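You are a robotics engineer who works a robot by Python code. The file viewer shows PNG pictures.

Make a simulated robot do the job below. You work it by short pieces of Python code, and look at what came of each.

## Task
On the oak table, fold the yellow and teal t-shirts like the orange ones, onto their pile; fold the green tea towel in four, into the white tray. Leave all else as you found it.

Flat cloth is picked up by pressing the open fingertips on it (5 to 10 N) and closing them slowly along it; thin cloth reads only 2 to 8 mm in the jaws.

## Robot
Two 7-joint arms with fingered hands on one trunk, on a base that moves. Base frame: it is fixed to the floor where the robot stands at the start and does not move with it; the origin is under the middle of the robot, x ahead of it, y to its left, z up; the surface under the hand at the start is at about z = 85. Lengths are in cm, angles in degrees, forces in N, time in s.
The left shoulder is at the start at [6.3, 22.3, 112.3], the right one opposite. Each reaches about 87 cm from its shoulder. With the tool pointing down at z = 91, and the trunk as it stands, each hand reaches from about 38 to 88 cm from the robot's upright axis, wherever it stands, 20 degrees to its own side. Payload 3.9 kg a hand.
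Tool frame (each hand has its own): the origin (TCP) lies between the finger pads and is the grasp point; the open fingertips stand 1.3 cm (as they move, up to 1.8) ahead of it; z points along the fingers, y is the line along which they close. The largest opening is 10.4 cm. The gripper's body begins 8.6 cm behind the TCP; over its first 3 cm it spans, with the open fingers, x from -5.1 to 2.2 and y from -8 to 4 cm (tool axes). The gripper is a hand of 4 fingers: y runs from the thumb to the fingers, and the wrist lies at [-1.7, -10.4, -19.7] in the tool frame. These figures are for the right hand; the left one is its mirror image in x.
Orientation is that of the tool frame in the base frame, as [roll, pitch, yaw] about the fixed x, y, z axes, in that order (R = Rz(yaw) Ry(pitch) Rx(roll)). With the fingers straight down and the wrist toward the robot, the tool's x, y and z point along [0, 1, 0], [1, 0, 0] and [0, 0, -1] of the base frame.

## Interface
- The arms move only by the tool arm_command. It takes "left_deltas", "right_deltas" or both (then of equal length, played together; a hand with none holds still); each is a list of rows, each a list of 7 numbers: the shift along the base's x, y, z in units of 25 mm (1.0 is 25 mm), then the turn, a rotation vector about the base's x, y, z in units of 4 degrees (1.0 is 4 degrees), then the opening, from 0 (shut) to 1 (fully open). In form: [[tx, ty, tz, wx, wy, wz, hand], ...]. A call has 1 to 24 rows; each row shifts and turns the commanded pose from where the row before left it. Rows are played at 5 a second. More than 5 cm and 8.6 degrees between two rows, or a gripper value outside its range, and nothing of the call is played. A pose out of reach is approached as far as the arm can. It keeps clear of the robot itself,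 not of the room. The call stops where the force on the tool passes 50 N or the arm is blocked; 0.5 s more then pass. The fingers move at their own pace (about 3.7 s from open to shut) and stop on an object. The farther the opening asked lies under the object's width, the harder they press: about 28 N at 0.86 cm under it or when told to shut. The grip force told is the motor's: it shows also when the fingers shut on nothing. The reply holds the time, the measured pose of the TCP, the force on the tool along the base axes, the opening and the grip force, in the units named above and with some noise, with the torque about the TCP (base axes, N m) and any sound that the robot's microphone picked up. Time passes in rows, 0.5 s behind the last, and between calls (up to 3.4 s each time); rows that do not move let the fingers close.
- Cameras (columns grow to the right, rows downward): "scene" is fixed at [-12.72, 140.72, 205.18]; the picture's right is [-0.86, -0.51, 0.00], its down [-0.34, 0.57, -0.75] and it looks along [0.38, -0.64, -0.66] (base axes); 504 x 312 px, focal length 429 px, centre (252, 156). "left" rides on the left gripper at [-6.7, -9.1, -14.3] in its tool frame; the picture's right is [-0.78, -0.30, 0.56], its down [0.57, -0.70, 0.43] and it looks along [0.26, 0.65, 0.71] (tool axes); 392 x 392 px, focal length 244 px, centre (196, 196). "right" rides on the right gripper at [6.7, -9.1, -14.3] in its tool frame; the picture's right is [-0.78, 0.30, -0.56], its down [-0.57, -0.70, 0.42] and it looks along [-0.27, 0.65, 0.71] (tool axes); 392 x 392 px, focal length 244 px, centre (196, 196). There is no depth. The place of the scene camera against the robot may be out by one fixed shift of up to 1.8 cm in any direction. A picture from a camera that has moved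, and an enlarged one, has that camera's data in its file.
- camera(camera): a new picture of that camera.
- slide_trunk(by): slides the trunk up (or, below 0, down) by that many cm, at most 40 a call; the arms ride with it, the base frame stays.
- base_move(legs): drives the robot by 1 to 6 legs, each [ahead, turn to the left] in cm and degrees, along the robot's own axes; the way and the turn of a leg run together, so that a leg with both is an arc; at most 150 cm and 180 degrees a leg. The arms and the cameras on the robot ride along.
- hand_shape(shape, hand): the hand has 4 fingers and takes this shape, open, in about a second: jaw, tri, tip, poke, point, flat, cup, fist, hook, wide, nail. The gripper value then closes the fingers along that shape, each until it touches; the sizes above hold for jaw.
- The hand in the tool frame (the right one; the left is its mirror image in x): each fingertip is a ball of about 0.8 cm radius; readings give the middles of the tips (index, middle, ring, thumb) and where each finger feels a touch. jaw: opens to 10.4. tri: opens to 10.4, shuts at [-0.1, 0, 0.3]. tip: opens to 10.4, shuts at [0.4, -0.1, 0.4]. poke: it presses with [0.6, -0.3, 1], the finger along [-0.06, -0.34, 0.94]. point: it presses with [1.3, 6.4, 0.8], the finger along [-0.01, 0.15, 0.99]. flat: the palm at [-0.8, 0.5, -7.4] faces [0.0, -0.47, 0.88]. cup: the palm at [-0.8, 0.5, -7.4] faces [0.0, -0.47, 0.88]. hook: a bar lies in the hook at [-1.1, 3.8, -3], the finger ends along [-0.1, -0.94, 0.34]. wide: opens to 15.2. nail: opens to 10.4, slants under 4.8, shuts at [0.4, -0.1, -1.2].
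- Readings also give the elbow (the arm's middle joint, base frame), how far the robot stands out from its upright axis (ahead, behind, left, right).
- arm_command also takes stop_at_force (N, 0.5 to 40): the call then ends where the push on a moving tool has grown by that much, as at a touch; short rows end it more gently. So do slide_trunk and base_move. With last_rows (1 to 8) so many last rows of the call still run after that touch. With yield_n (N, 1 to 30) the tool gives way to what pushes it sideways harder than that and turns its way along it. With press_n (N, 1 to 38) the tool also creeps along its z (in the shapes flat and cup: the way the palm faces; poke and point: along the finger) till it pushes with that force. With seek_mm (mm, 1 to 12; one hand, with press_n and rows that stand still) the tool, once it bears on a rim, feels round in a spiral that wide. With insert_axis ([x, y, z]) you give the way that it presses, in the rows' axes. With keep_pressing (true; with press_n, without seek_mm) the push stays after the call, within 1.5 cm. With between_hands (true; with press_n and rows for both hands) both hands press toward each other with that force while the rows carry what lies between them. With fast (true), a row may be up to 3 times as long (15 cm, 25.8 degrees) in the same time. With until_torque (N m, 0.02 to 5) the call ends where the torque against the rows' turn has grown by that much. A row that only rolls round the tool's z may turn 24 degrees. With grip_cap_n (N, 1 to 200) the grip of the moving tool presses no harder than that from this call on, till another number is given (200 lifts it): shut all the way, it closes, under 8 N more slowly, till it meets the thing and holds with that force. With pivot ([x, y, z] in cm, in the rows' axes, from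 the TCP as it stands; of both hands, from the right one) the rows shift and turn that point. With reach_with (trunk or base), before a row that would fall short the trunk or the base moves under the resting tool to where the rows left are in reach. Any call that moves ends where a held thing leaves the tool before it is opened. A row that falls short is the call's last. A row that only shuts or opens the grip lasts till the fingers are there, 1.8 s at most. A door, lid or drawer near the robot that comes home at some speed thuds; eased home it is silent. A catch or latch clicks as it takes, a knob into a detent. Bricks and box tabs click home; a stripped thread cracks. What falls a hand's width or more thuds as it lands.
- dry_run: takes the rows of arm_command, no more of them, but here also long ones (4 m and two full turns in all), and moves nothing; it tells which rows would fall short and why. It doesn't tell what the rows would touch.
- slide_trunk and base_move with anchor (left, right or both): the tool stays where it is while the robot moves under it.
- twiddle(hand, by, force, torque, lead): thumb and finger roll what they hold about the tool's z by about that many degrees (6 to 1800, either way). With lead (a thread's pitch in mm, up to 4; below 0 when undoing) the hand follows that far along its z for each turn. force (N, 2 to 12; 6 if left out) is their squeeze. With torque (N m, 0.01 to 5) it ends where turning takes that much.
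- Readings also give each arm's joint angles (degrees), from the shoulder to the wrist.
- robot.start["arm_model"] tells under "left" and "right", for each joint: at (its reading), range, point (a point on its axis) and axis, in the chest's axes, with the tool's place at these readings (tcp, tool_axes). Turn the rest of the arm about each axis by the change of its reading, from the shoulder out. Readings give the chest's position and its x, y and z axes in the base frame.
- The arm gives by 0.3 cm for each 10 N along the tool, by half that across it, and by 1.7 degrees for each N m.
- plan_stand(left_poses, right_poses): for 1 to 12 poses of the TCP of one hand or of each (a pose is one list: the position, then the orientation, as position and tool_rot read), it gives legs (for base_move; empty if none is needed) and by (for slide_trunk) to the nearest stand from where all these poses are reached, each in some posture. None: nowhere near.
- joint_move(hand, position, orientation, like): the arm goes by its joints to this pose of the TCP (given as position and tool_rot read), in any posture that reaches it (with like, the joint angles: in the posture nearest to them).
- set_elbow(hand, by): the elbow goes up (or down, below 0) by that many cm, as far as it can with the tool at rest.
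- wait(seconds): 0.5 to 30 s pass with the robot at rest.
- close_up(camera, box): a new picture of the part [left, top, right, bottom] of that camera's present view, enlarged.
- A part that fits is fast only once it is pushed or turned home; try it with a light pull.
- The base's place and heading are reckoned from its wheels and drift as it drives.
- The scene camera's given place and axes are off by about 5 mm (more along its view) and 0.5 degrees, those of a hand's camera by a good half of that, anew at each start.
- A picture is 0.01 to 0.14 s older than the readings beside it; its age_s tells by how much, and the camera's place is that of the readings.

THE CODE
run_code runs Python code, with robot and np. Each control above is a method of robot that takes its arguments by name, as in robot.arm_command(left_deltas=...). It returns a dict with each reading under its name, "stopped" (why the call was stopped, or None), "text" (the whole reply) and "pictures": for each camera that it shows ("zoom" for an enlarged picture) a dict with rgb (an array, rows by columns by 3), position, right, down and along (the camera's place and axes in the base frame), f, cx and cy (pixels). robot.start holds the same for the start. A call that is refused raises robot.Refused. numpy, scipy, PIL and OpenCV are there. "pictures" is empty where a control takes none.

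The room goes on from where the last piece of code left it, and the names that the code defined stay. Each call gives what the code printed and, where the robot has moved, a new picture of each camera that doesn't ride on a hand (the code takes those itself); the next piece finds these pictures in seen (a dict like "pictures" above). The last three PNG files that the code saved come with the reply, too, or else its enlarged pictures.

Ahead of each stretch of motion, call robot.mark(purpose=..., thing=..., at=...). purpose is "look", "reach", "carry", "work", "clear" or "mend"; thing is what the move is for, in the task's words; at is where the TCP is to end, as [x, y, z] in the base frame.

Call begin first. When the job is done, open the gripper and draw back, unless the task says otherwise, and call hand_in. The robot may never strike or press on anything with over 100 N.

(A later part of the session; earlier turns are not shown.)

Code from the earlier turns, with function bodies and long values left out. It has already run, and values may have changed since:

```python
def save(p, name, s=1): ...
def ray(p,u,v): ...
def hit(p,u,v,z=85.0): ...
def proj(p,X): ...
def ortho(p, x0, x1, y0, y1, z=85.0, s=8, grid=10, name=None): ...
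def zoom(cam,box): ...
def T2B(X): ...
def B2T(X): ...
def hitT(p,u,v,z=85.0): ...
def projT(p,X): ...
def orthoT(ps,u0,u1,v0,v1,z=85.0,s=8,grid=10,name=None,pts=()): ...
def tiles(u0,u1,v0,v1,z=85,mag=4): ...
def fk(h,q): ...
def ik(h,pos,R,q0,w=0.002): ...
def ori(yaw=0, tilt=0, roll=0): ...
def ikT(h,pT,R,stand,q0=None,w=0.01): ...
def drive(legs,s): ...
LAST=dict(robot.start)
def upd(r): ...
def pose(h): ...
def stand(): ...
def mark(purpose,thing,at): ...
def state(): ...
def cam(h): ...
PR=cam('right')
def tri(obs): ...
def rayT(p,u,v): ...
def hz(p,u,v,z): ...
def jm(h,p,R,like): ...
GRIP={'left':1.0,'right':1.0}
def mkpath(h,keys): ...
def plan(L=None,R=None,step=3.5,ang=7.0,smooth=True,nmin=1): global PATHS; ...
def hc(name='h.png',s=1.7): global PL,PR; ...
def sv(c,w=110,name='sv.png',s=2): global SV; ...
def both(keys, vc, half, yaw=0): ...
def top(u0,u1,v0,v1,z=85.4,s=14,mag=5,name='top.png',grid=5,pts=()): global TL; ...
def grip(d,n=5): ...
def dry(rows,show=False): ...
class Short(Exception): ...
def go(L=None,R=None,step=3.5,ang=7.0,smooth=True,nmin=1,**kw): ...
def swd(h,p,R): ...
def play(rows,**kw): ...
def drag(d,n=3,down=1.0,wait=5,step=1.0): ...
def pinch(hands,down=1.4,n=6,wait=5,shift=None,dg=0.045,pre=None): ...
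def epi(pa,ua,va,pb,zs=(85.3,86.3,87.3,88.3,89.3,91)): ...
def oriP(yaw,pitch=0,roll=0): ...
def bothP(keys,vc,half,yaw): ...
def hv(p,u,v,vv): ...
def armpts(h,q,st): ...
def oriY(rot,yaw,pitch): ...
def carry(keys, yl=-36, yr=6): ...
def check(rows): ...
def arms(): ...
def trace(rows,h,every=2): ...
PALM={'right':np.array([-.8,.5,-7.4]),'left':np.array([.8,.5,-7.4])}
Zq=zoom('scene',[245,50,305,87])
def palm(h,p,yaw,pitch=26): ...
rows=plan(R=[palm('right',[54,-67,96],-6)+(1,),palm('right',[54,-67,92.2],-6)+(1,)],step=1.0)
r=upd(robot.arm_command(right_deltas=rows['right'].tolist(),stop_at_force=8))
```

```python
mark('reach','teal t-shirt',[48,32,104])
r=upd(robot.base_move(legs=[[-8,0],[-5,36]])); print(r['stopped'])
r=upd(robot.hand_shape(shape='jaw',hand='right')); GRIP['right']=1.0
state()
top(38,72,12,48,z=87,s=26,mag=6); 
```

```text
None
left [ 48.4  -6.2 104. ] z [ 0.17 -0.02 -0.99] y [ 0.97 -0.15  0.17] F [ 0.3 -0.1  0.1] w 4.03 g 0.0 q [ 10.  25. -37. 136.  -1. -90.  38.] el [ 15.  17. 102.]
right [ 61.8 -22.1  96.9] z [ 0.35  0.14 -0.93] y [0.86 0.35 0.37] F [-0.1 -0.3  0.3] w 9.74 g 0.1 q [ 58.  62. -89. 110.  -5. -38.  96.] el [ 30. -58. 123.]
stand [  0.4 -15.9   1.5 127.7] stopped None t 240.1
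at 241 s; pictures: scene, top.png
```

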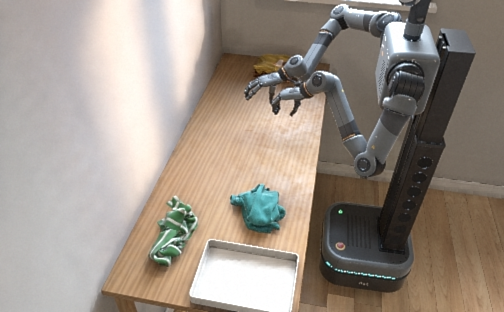

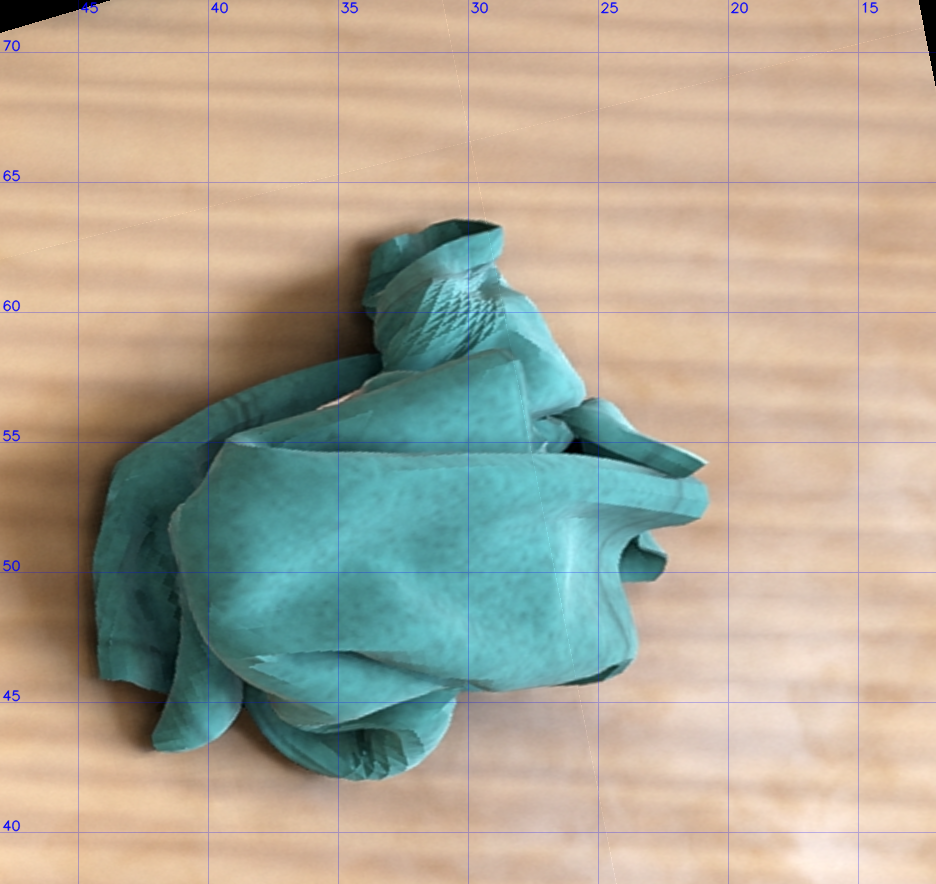

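```python
mark('reach','teal t-shirt',[50,18,100])
go(L=[([51,17,99],ori(35,8),.45)],R=[([60,-24,103],ori(15,10),.45)],step=3.5)
state(); PL=cam('left'); save(PL,'a.png',2.5)
```

```text
left [51.  17.  99.1] z [ 0.11  0.08 -0.99] y [0.81 0.57 0.14] F [0.2 0.2 0. ] w 4.58 g 0.0 q [ -0.  27. -14. 125.  -9. -90.  53.] el [  9.  19. 101.]
right [ 59.9 -24.  103. ] z [ 0.17  0.05 -0.98] y [0.95 0.26 0.18] F [-0.1 -0.3  0.4] w 6.96 g 0.1 q [ 74.  69. -92. 122.  28. -50.  85.] el [ 30. -58. 130.]
stand [  0.4 -15.9   1.5 127.6] stopped None t 243.0
at 243 s; pictures: scene, a.png
```

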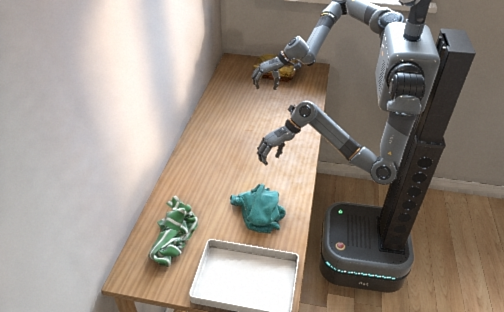

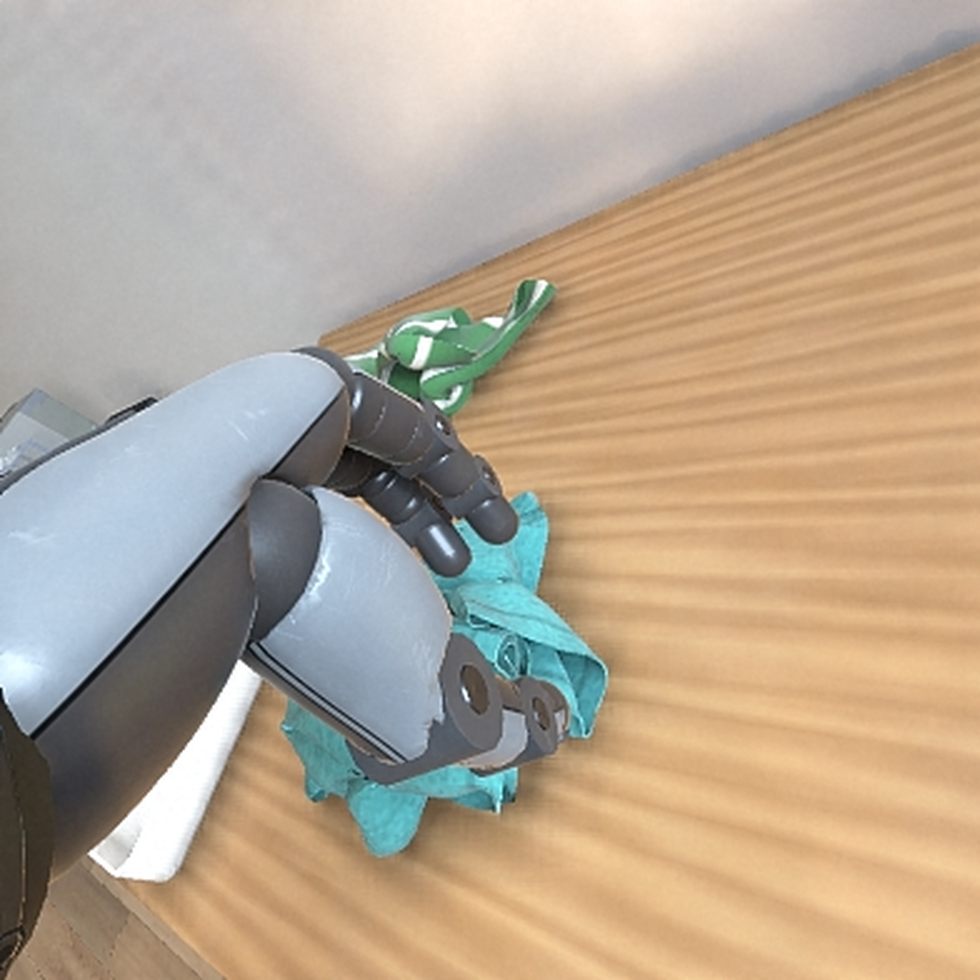

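```python
def hv_(h,c,w=80,name='z.png',s=2.2):
    p=cam(h); uv=projT(p,c); x=min(max(uv[0]-w/2,0),392-w); y=min(max(uv[1]-w/2,0),392-w)
    z=zoom(h,[x,y,x+w,y+w]); save(z,name,s); print(h,uv.round(0)); return z
ZA=hv_('right',[52,25,87],110,'a.png'); ZB=hv_('left',[53,25,87],90,'b.png')
ZC=sv([52,27,87],50,name='c.png',s=2.4)
```

```text
right [-432.  -61.]
left [209. 265.]
at 243 s; pictures: a.png, b.png, c.png
```

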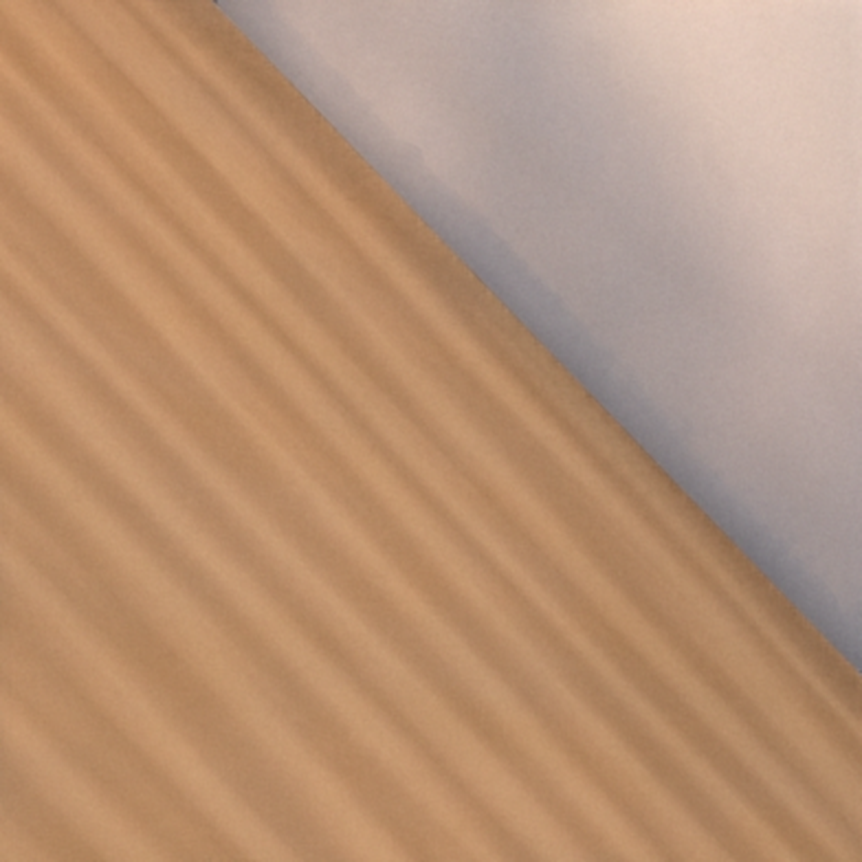

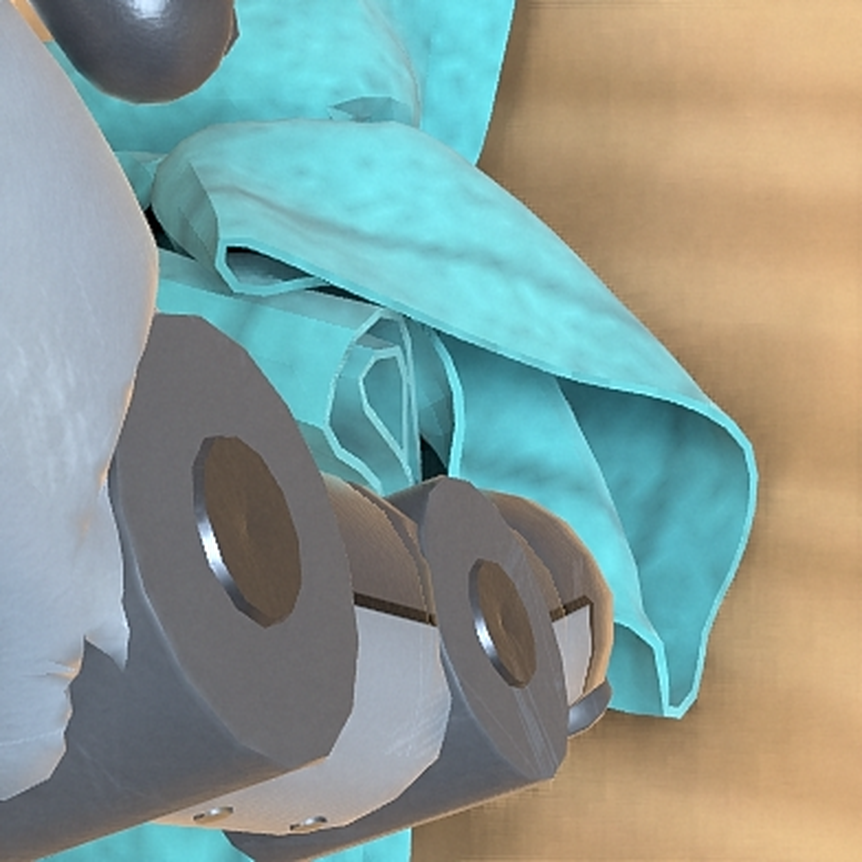

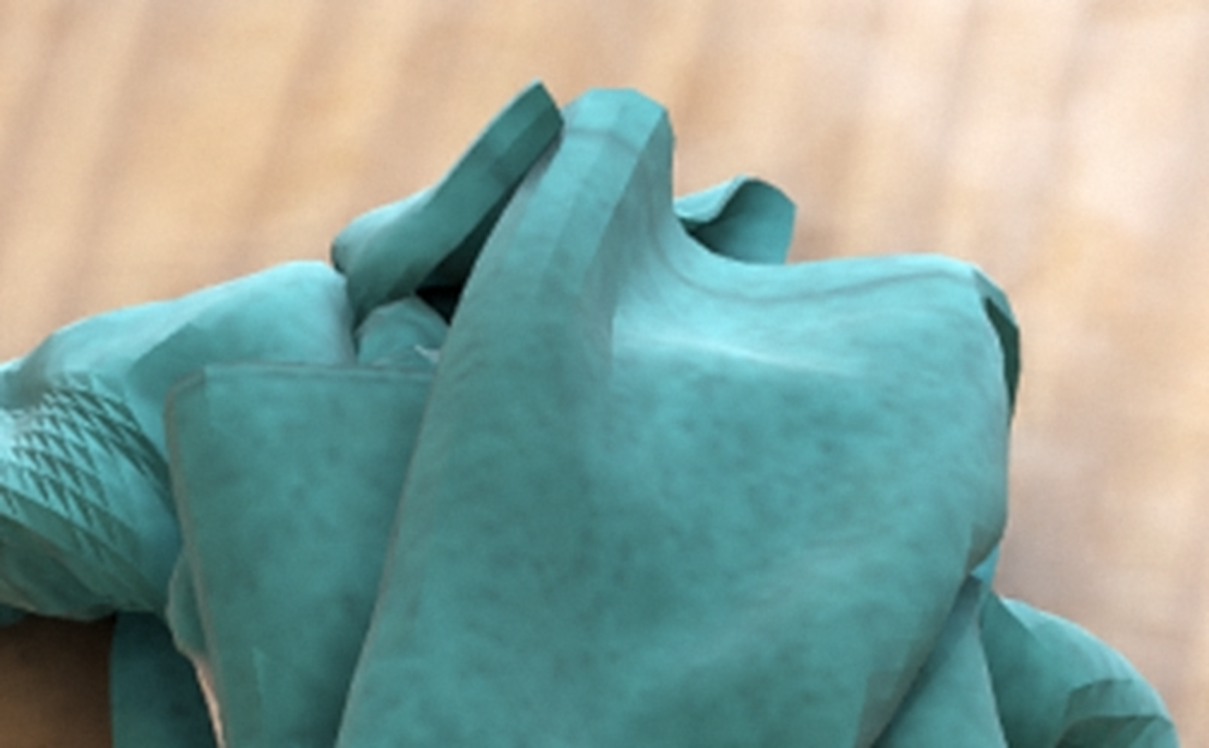

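```python
mark('look','teal t-shirt',[47,27,100])
go(L=[([46.5,27,100],ori(55,5),.45)],step=3)
state(); PL=cam('left'); save(PL,'a.png',2); ZB=hv_('left',[52,26,87],170,'b.png',2.8)
```

```text
left [46.4 27.1 99.9] z [ 0.05  0.07 -1.  ] y [0.57 0.82 0.09] F [ 0.1 -0.1  0.3] w 4.58 g 0.0 q [ -3.  27.  -1. 125.  -9. -98.  57.] el [  8.  20. 102.]
right [ 59.9 -24.  103. ] z [ 0.17  0.05 -0.98] y [0.95 0.26 0.18] F [ 0.1 -0.   0.4] w 4.67 g 0.1 q [ 74.  69. -92. 122.  27. -50.  85.] el [ 30. -58. 130.]
stand [  0.4 -15.9   1.5 127.7] stopped None t 244.8
left [298. 244.]
at 245 s; pictures: scene, a.png, b.png
```

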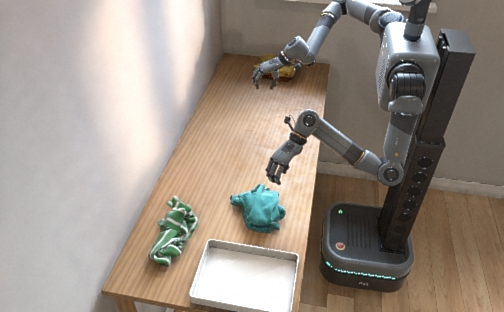

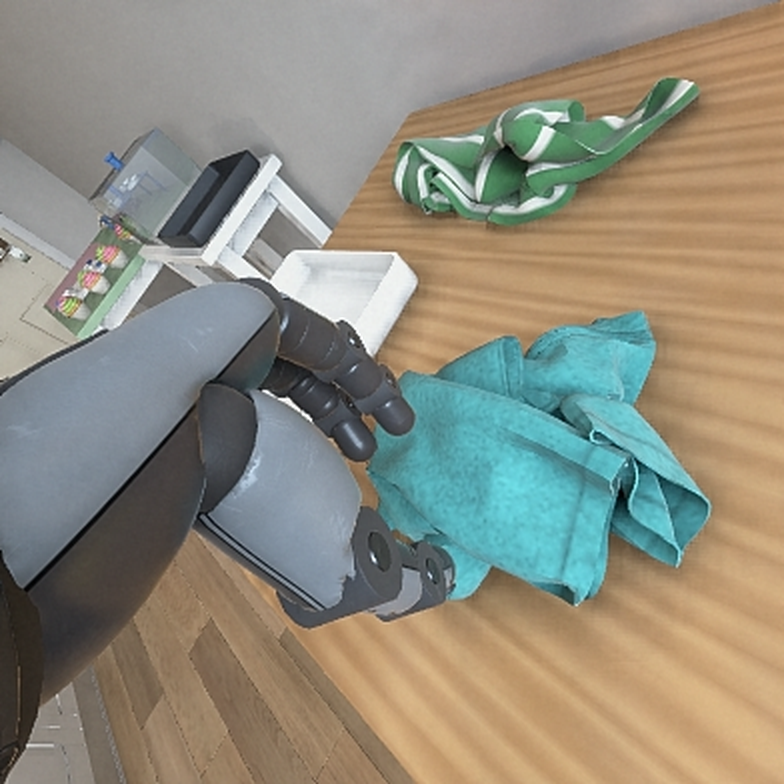

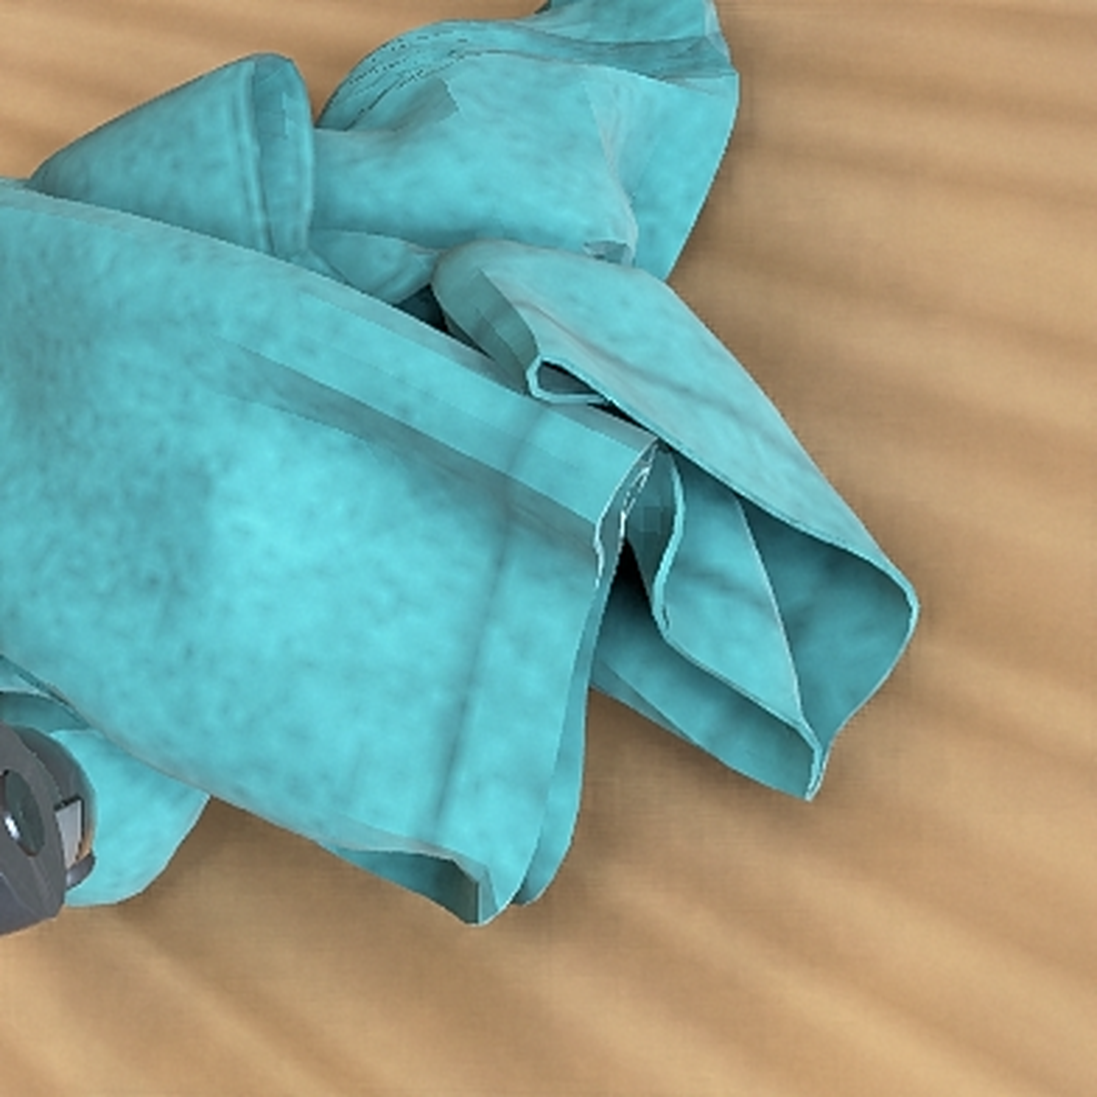

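```python
print(tri([rayT(ZB,465/2.8,865/2.8),rayT(ZC,975/2.4,268/2.4)]))
print(tri([rayT(ZB,480/2.8,922/2.8),rayT(ZC,1018/2.4,330/2.4)]))
print(tri([rayT(ZB,635/2.8,460/2.8),rayT(ZC,620/2.4,92/2.4)]))
print(tri([rayT(ZB,540/2.8,365/2.8),rayT(ZC,538/2.4,84/2.4)]))
print(tri([rayT(ZB,265/2.8,58/2.8),rayT(ZC,205/2.4,368/2.4)]))
```

```text
(array([46.62057241, 24.65076953, 88.0880052 ]), [0.1, 0.1])
(array([45.94637448, 24.59674054, 86.77165332]), [0.15, 0.15])
(array([52.62269027, 24.00233551, 90.33370378]), [0.33, 0.33])
(array([53.46491726, 25.33230175, 91.53069248]), [0.08, 0.08])
(array([57.404782  , 32.39750715, 91.83462599]), [0.26, 0.26])
at 245 s; pictures: none, as the robot has not moved
```

```python
mark('reach','teal t-shirt',[47,26,86.5])
go(L=[([46.7,26.3,94],ori(20,0),.42),([46.9,26,90],ori(5,0),.42)],step=2.5)
pinch(['left'],down=2.8,n=5)
PL=cam('left'); save(PL,'a.png',2)
assert LAST['left_grip_width']>0.05
mark('work','teal t-shirt',[60,12,134])
go(L=[([48,25.5,94],ori(5,5)),([54,22,112],ori(0,30)),([60,16,134],ori(-15,60))],step=3.2)
r=upd(robot.slide_trunk(by=8)); print(r['stopped'])
state(); sv([60,16,112],200)
```

```text
left [47.1 25.9 87.3] z [ 0.01  0.   -1.  ] y [1.   0.09 0.01] F [ 1.  -0.2  5. ] w 0.78 g 27.8 q [-15.  35.   2. 115.  27. -60.  14.] el [  2.  23. 104.]
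right [ 59.9 -24.  103. ] z [ 0.17  0.05 -0.98] y [0.95 0.26 0.18] F [-0.  -0.3  0.4] w 4.67 g 0.0 q [ 74.  69. -92. 122.  27. -50.  85.] el [ 30. -58. 130.]
stand [  0.4 -15.9   1.5 127.6] stopped None t 252.0
None
left [ 59.8  16.  141.6] z [ 0.83 -0.23 -0.51] y [ 0.49 -0.13  0.86] F [ 0.5  0.4 -1.4] w 0.46 g 28.1 q [ 14.  41.  16. 130.  44. -46.  11.] el [ 16.  26. 116.]
right [ 60.1 -24.  110.9] z [ 0.17  0.05 -0.98] y [0.95 0.26 0.18] F [ 0.3 -0.1  0.5] w 4.7 g 0.0 q [ 74.  68. -92. 121.  27. -50.  85.] el [ 30. -58. 138.]
stand [  0.4 -15.9   1.5 135.6] stopped None t 257.8
at 258 s; pictures: scene, a.png, sv.png
```

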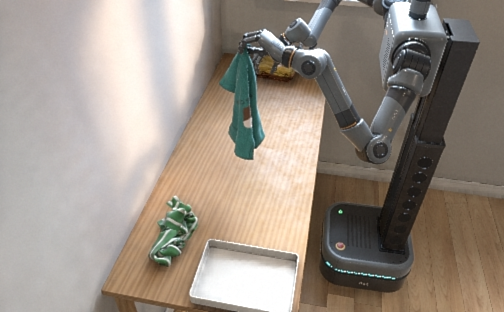

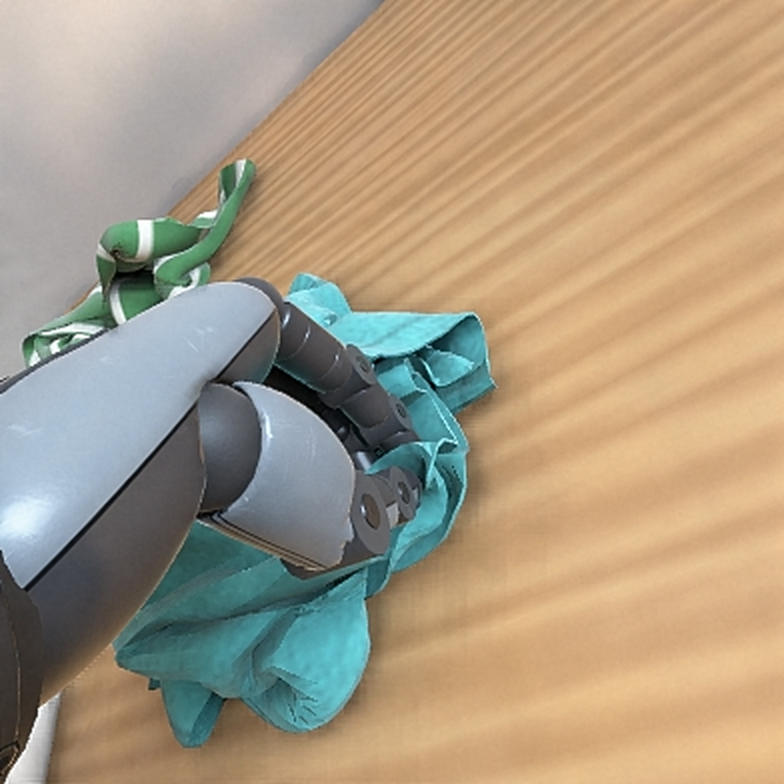

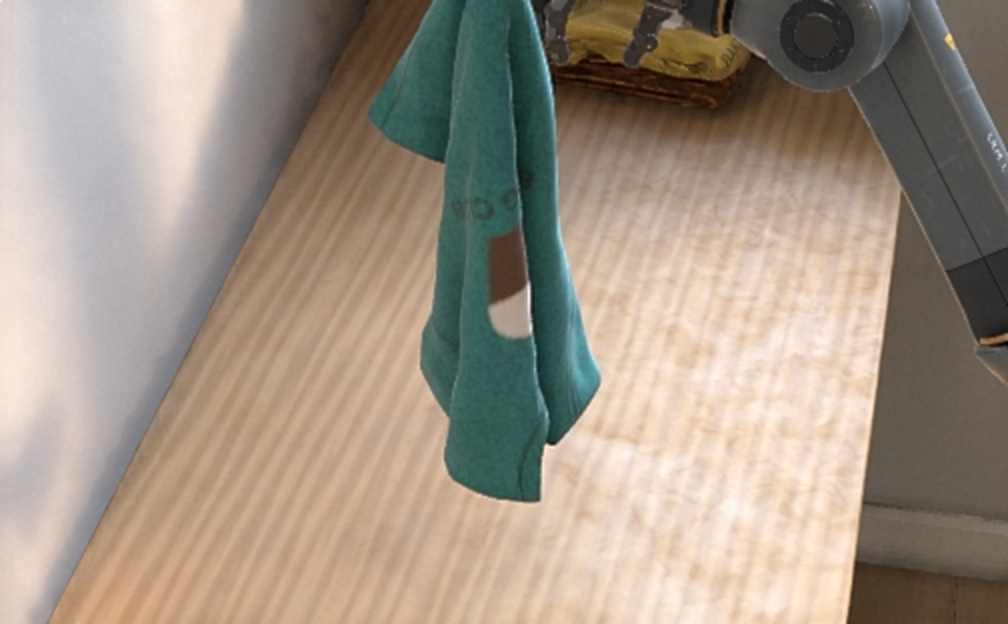

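```python
state()
ZA=sv([60,16,130],90,name='a.png',s=2.4)
ZB=sv([60,16,105],110,name='b.png',s=2.4)
hc('c.png',2)
```

```text
left [ 59.8  16.  141.6] z [ 0.83 -0.23 -0.51] y [ 0.49 -0.13  0.86] F [ 0.5  0.4 -1.4] w 0.46 g 28.1 q [ 14.  41.  16. 130.  44. -46.  11.] el [ 16.  26. 116.]
right [ 60.1 -24.  110.9] z [ 0.17  0.05 -0.98] y [0.95 0.26 0.18] F [ 0.3 -0.1  0.5] w 4.7 g 0.0 q [ 74.  68. -92. 121.  27. -50.  85.] el [ 30. -58. 138.]
stand [  0.4 -15.9   1.5 135.6] stopped None t 257.8
at 260 s; pictures: a.png, b.png, c.png
```

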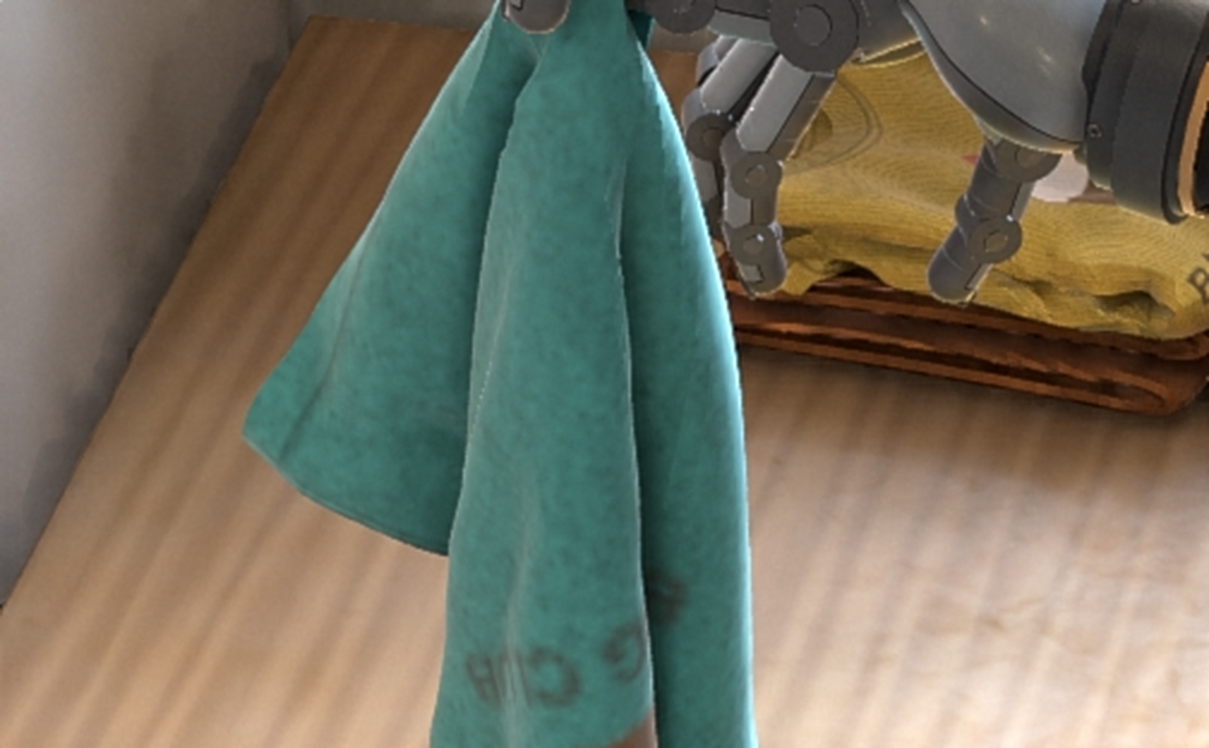

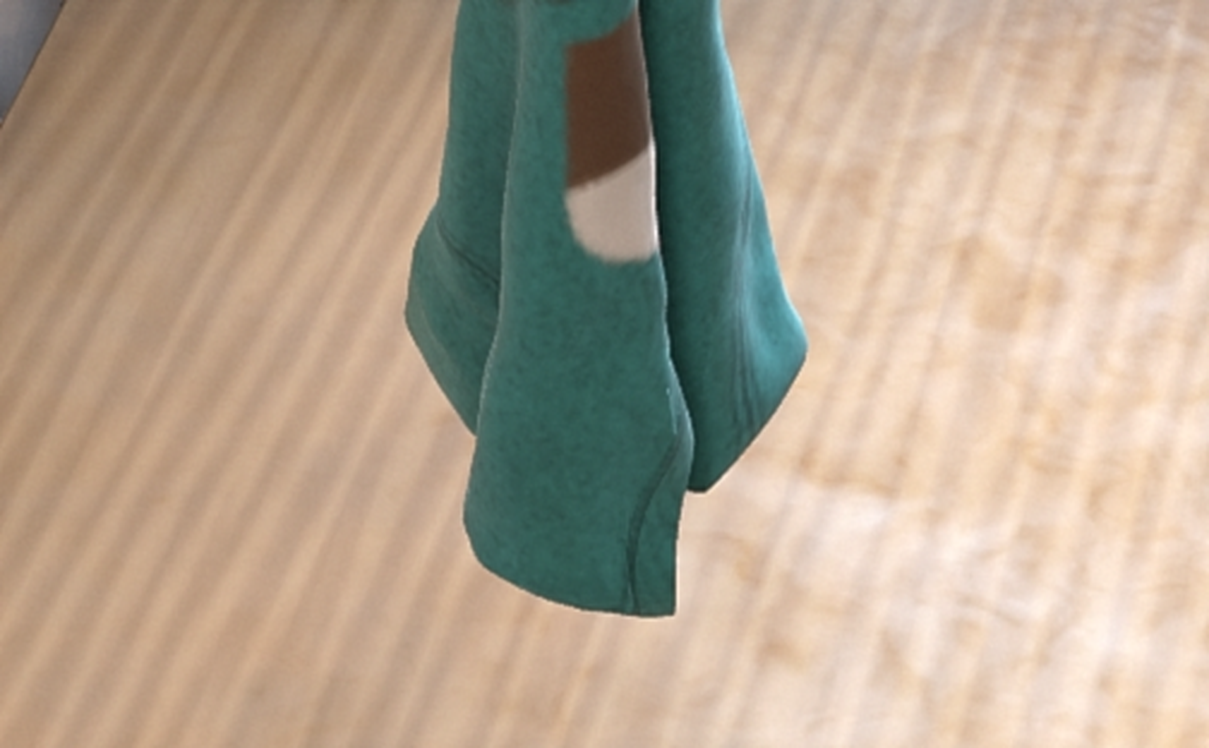

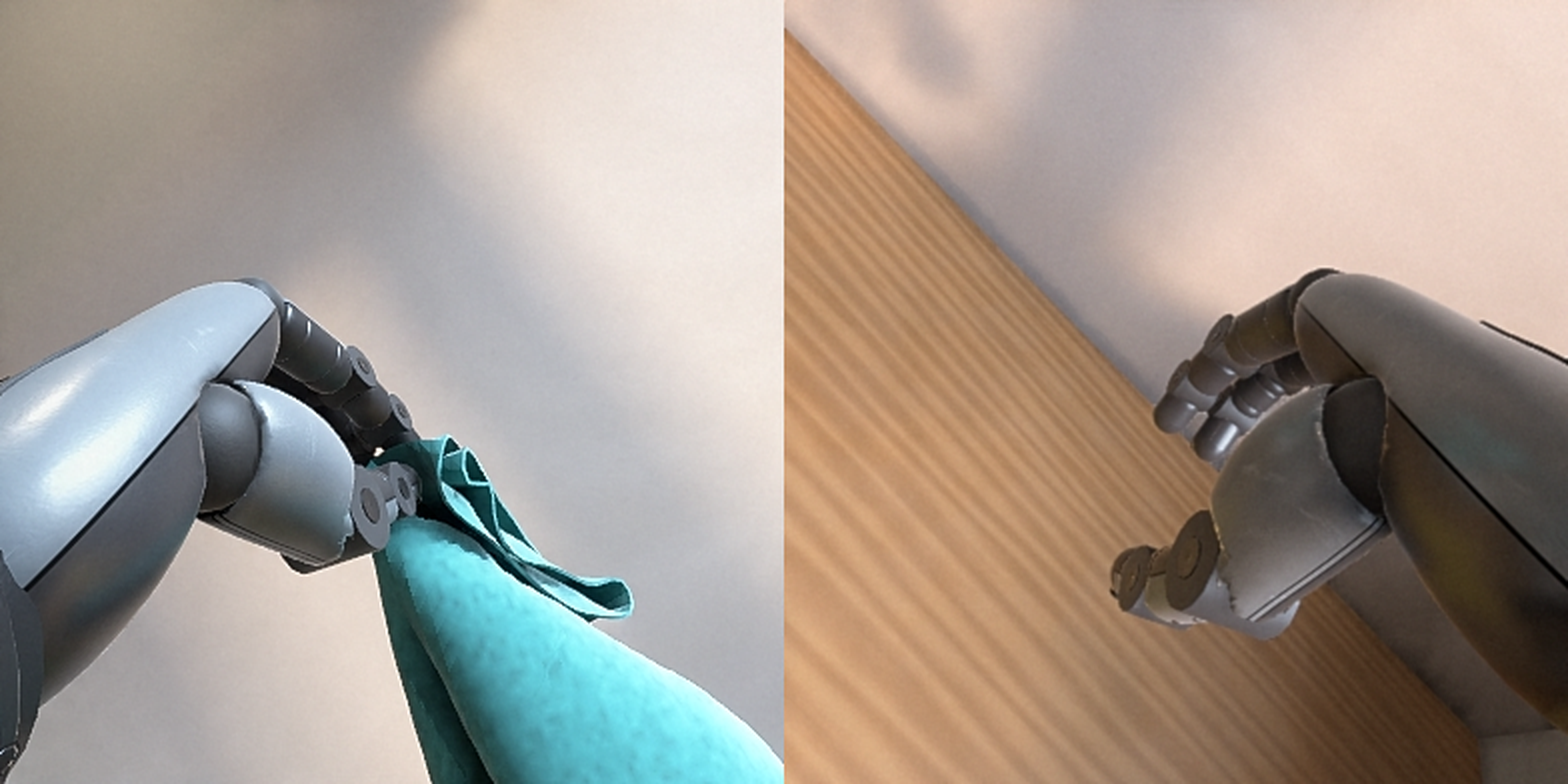

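```python
print(hv(ZA,245/2.4,432/2.4,16).round(1),hv(ZA,245/2.4,432/2.4,12).round(1),hv(ZB,675/2.4,612/2.4,20).round(1))
mark('reach','teal t-shirt',[59,-22,126])
rows=plan(L=[([60,6,139],ori(-98,60))],R=[([58,-22,126],ori(0,0,60),.55)],step=3,ang=6); check(rows)
if dry(rows): play(rows)
state(); hc('c.png',2); ZA=sv([60,2,118],150,name='a.png',s=2.4)
```

```text
[ 69.3  16.  127.2] [ 70.5  12.  124.6] [56.8 20.  98.3]
left {'elv': 20.0, 'elz': 116.0, 'w5v': 18.0, 'w5z': 141.0, 'wv': 24.0, 'wz': 140.0} [  57.   35.   16.   60.  125. -106.  -51.] 0.0
right {'elv': -64.0, 'elz': 138.0, 'w5v': -38.0, 'w5z': 124.0, 'wv': -40.0, 'wz': 128.0} [ 64.  87. -73. 127.  49. -11. 112.] 0.0
left [ 60.   6. 139.] z [-0.12 -0.86 -0.5 ] y [-0.07 -0.49  0.87] F [-0.1  0.  -0.7] w 0.38 g 28.1 q [  57.   37.   12.   60.  128. -104.  -52.] el [ 32.  21. 127.]
right [ 57.9 -22.1 126.2] z [-0.    0.87 -0.5 ] y [ 1. -0. -0.] F [ 0.1 -0.3  0.6] w 5.63 g 0.0 q [ 65.  88. -74. 128.  51. -11. 111.] el [ 22. -64. 140.]
stand [  0.4 -15.9   1.5 135.5] stopped None t 263.0
at 264 s; pictures: scene, c.png, a.png
```

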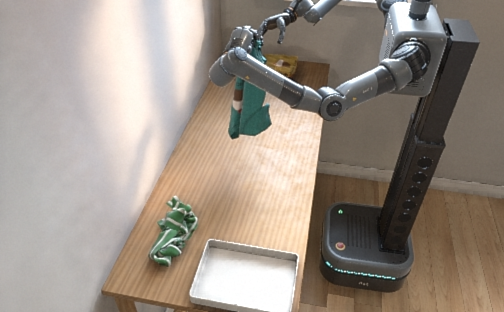

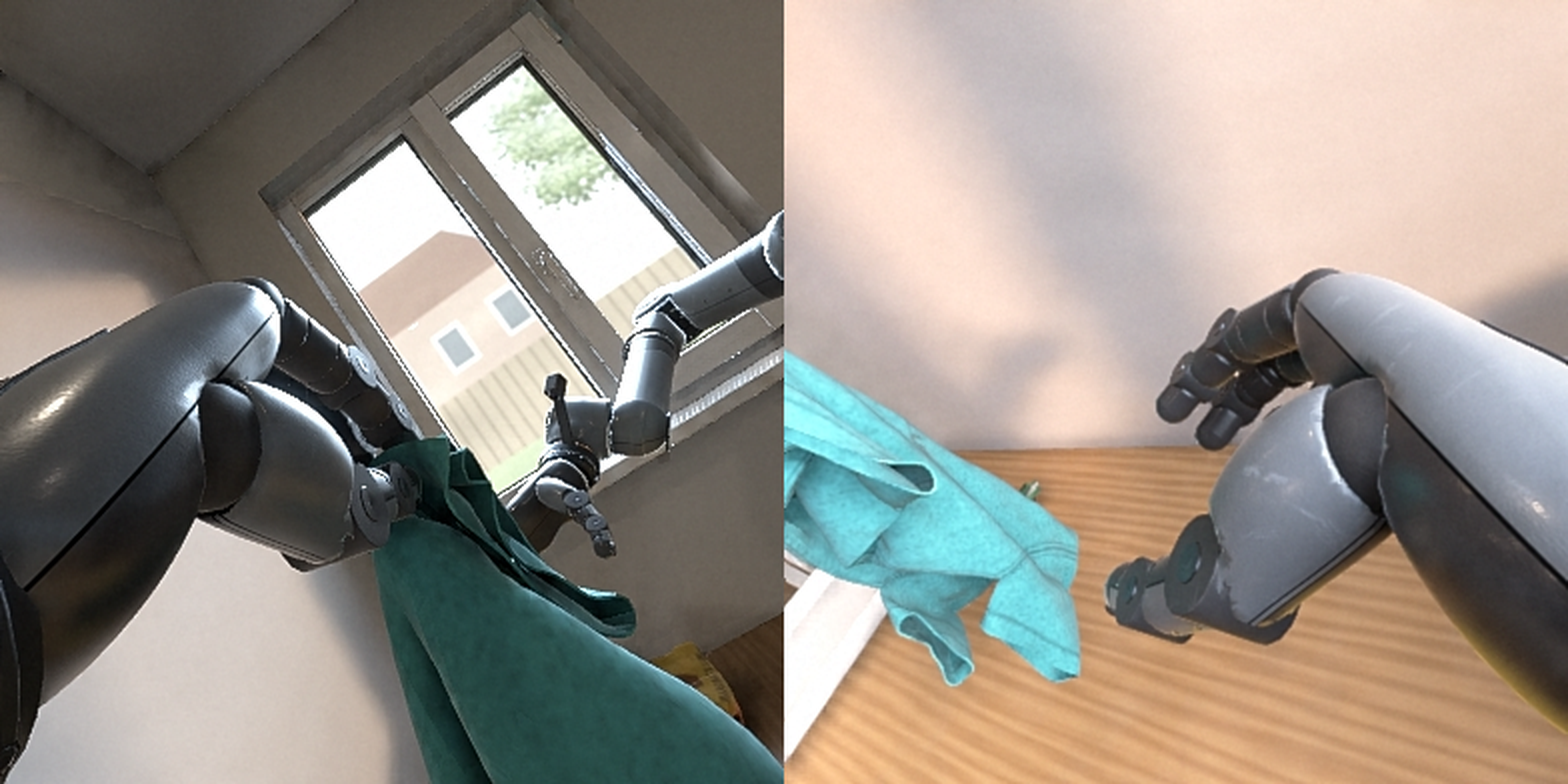

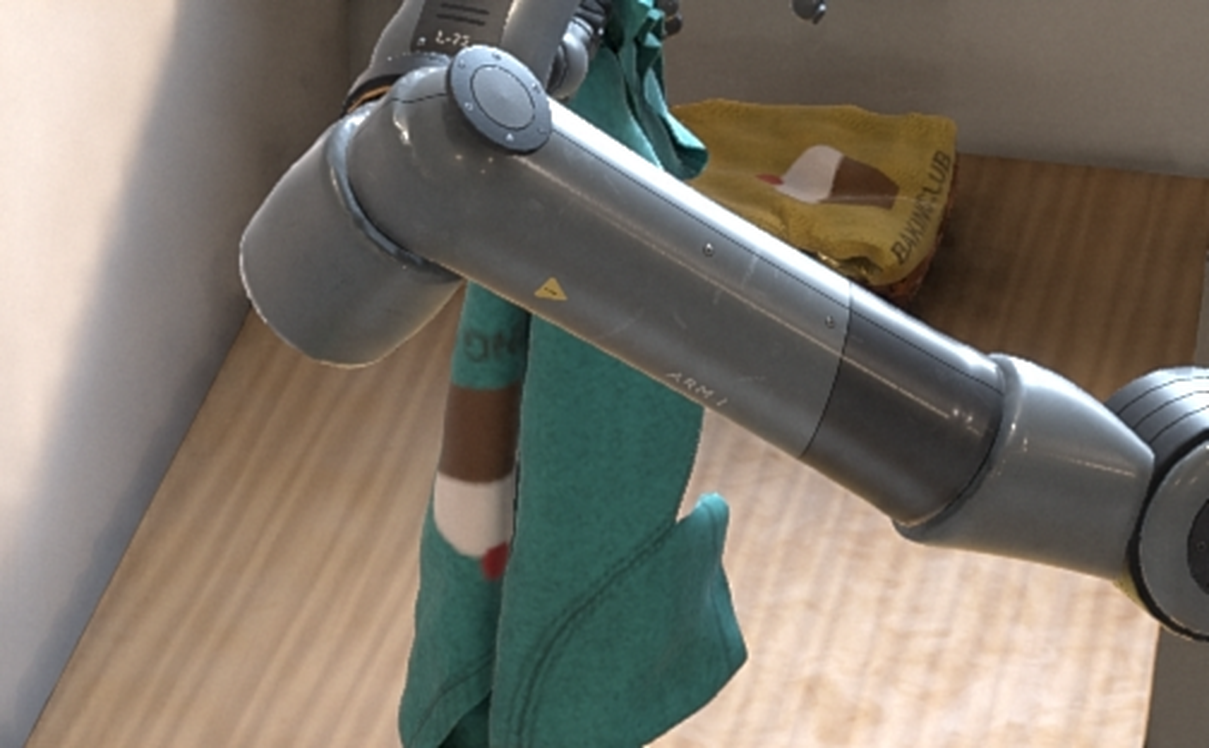

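```python
ZR=zoom('right',[0,160,160,320]); save(ZR,'a.png',3)
ZL=zoom('left',[200,200,340,340]); save(ZL,'b.png',2.5)
ZS=sv([58,0,131],70,name='c.png',s=2.4)
```

```text
at 265 s; pictures: a.png, b.png, c.png
```

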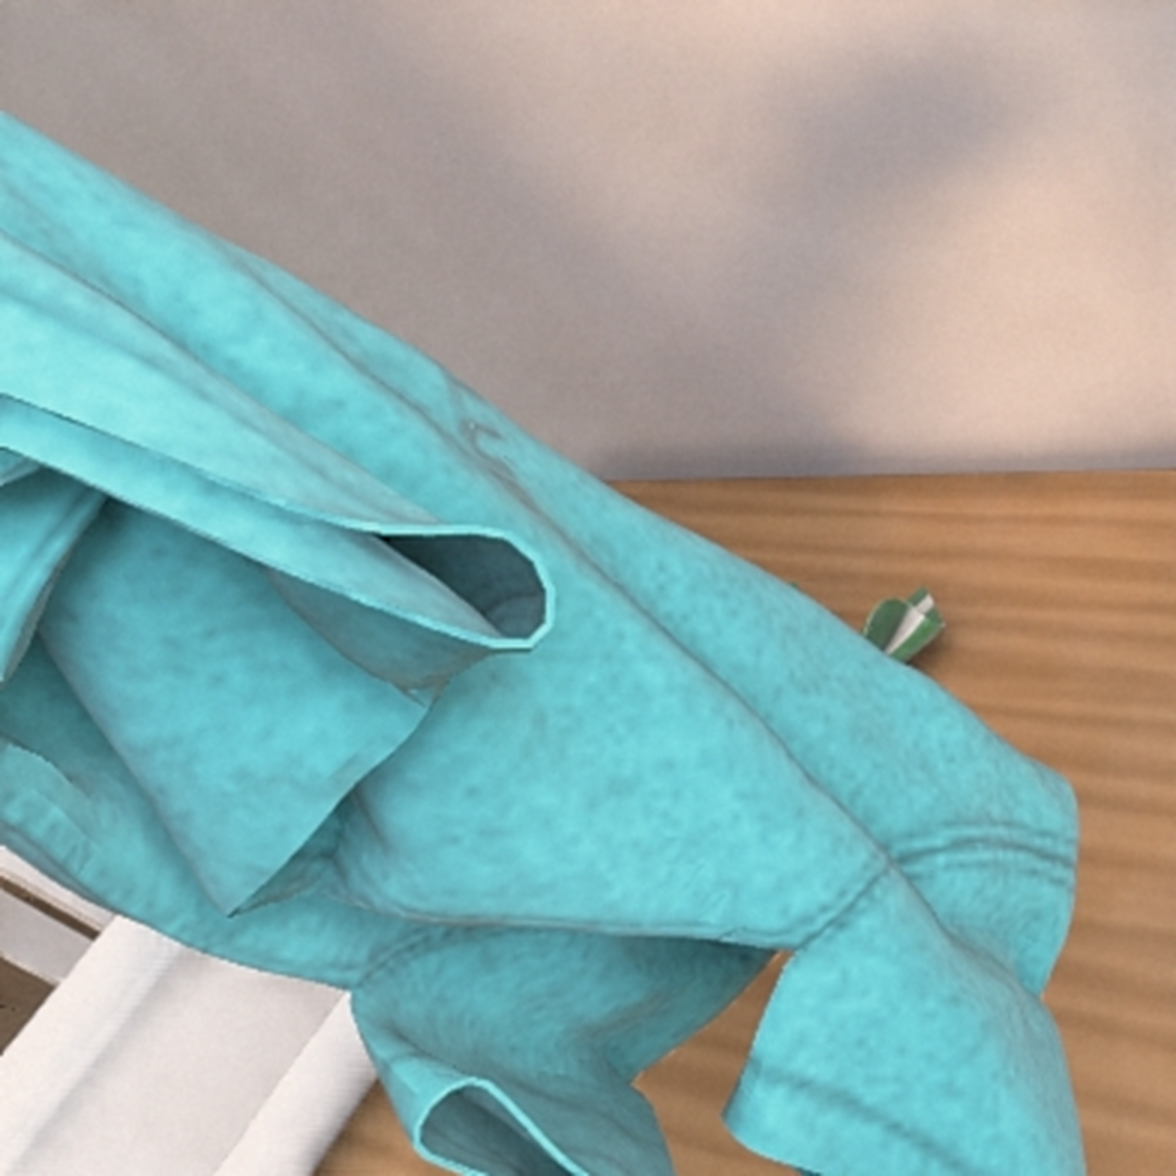

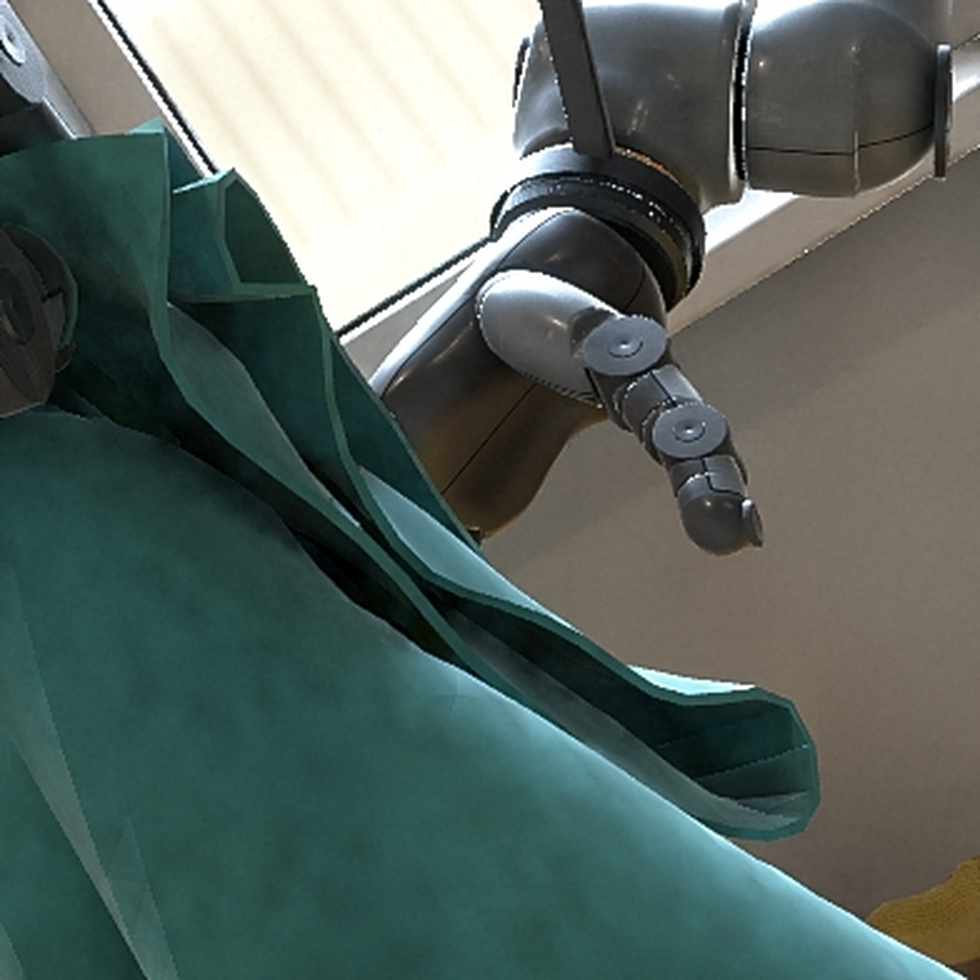

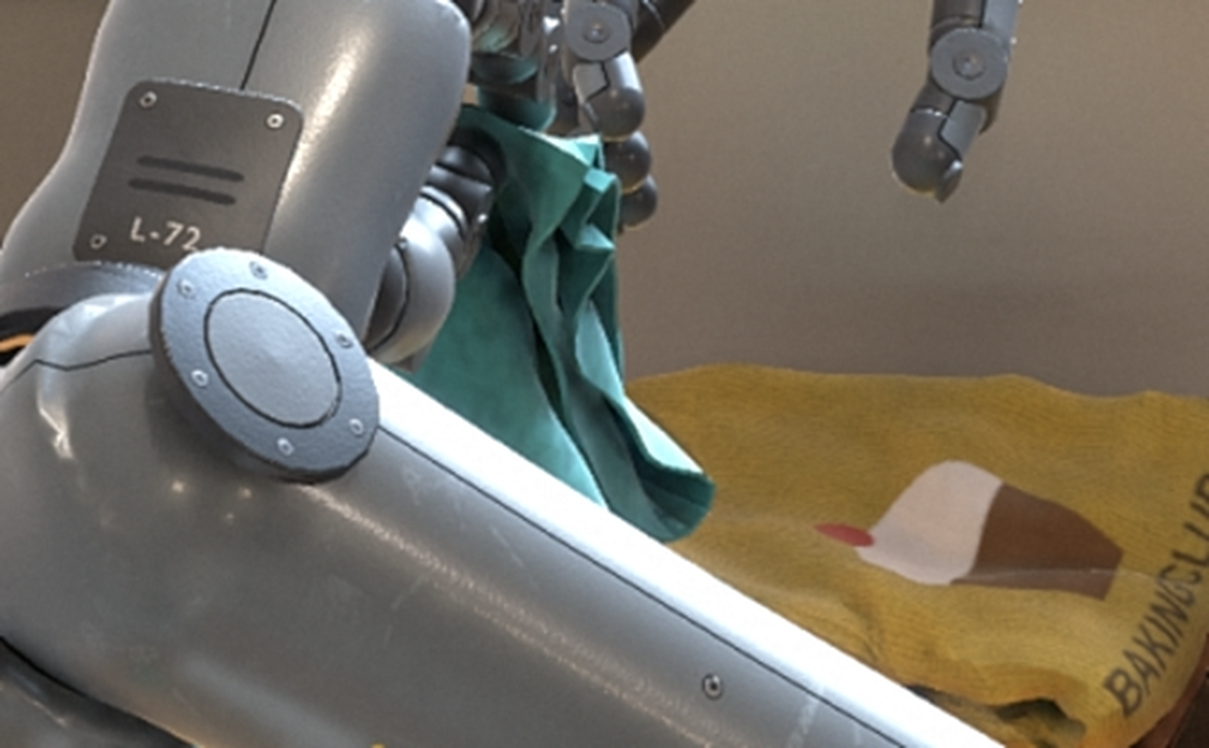

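```python
a1=np.array([61.2,-3.4,124.6]);a2=np.array([57.3,-5.1,122.])
print('A',tri([rayT(ZR,548/3,610/3),(a1,a2-a1)]))
print('B',tri([rayT(ZL,812/2.5,770/2.5),rayT(ZS,708/2.4,500/2.4)]))
B=tri([rayT(ZL,812/2.5,770/2.5),rayT(ZS,708/2.4,500/2.4)])[0]; print(projT(ZR,B)*3,projT(PR,B))
for u,v in [(548,610),(330,525),(0,420),(430,700)]:
    print([hv(ZR,u/3,v/3,vv).round(1).tolist() for vv in (-6,-3,0)])
```

```text
A (array([ 59.5286517 ,  -4.00068474, 123.63589556]), [0.16, 0.16])
B (array([ 55.56688253,   2.27799515, 129.79169908]), [0.24, 0.24])
[-172.65170965  577.55391754] [-23.20181701 238.74074713]
[[58.6, -6.0, 124.9], [59.8, -3.0, 123.2], [61.0, 0.0, 121.5]]
[[57.6, -6.0, 128.3], [58.6, -3.0, 127.0], [59.7, -0.0, 125.7]]
[[56.2, -6.0, 132.1], [57.1, -3.0, 131.2], [57.9, 0.0, 130.4]]
[[56.6, -6.0, 125.5], [57.6, -3.0, 123.9], [58.5, 0.0, 122.3]]
at 265 s; pictures: none, as the robot has not moved
```

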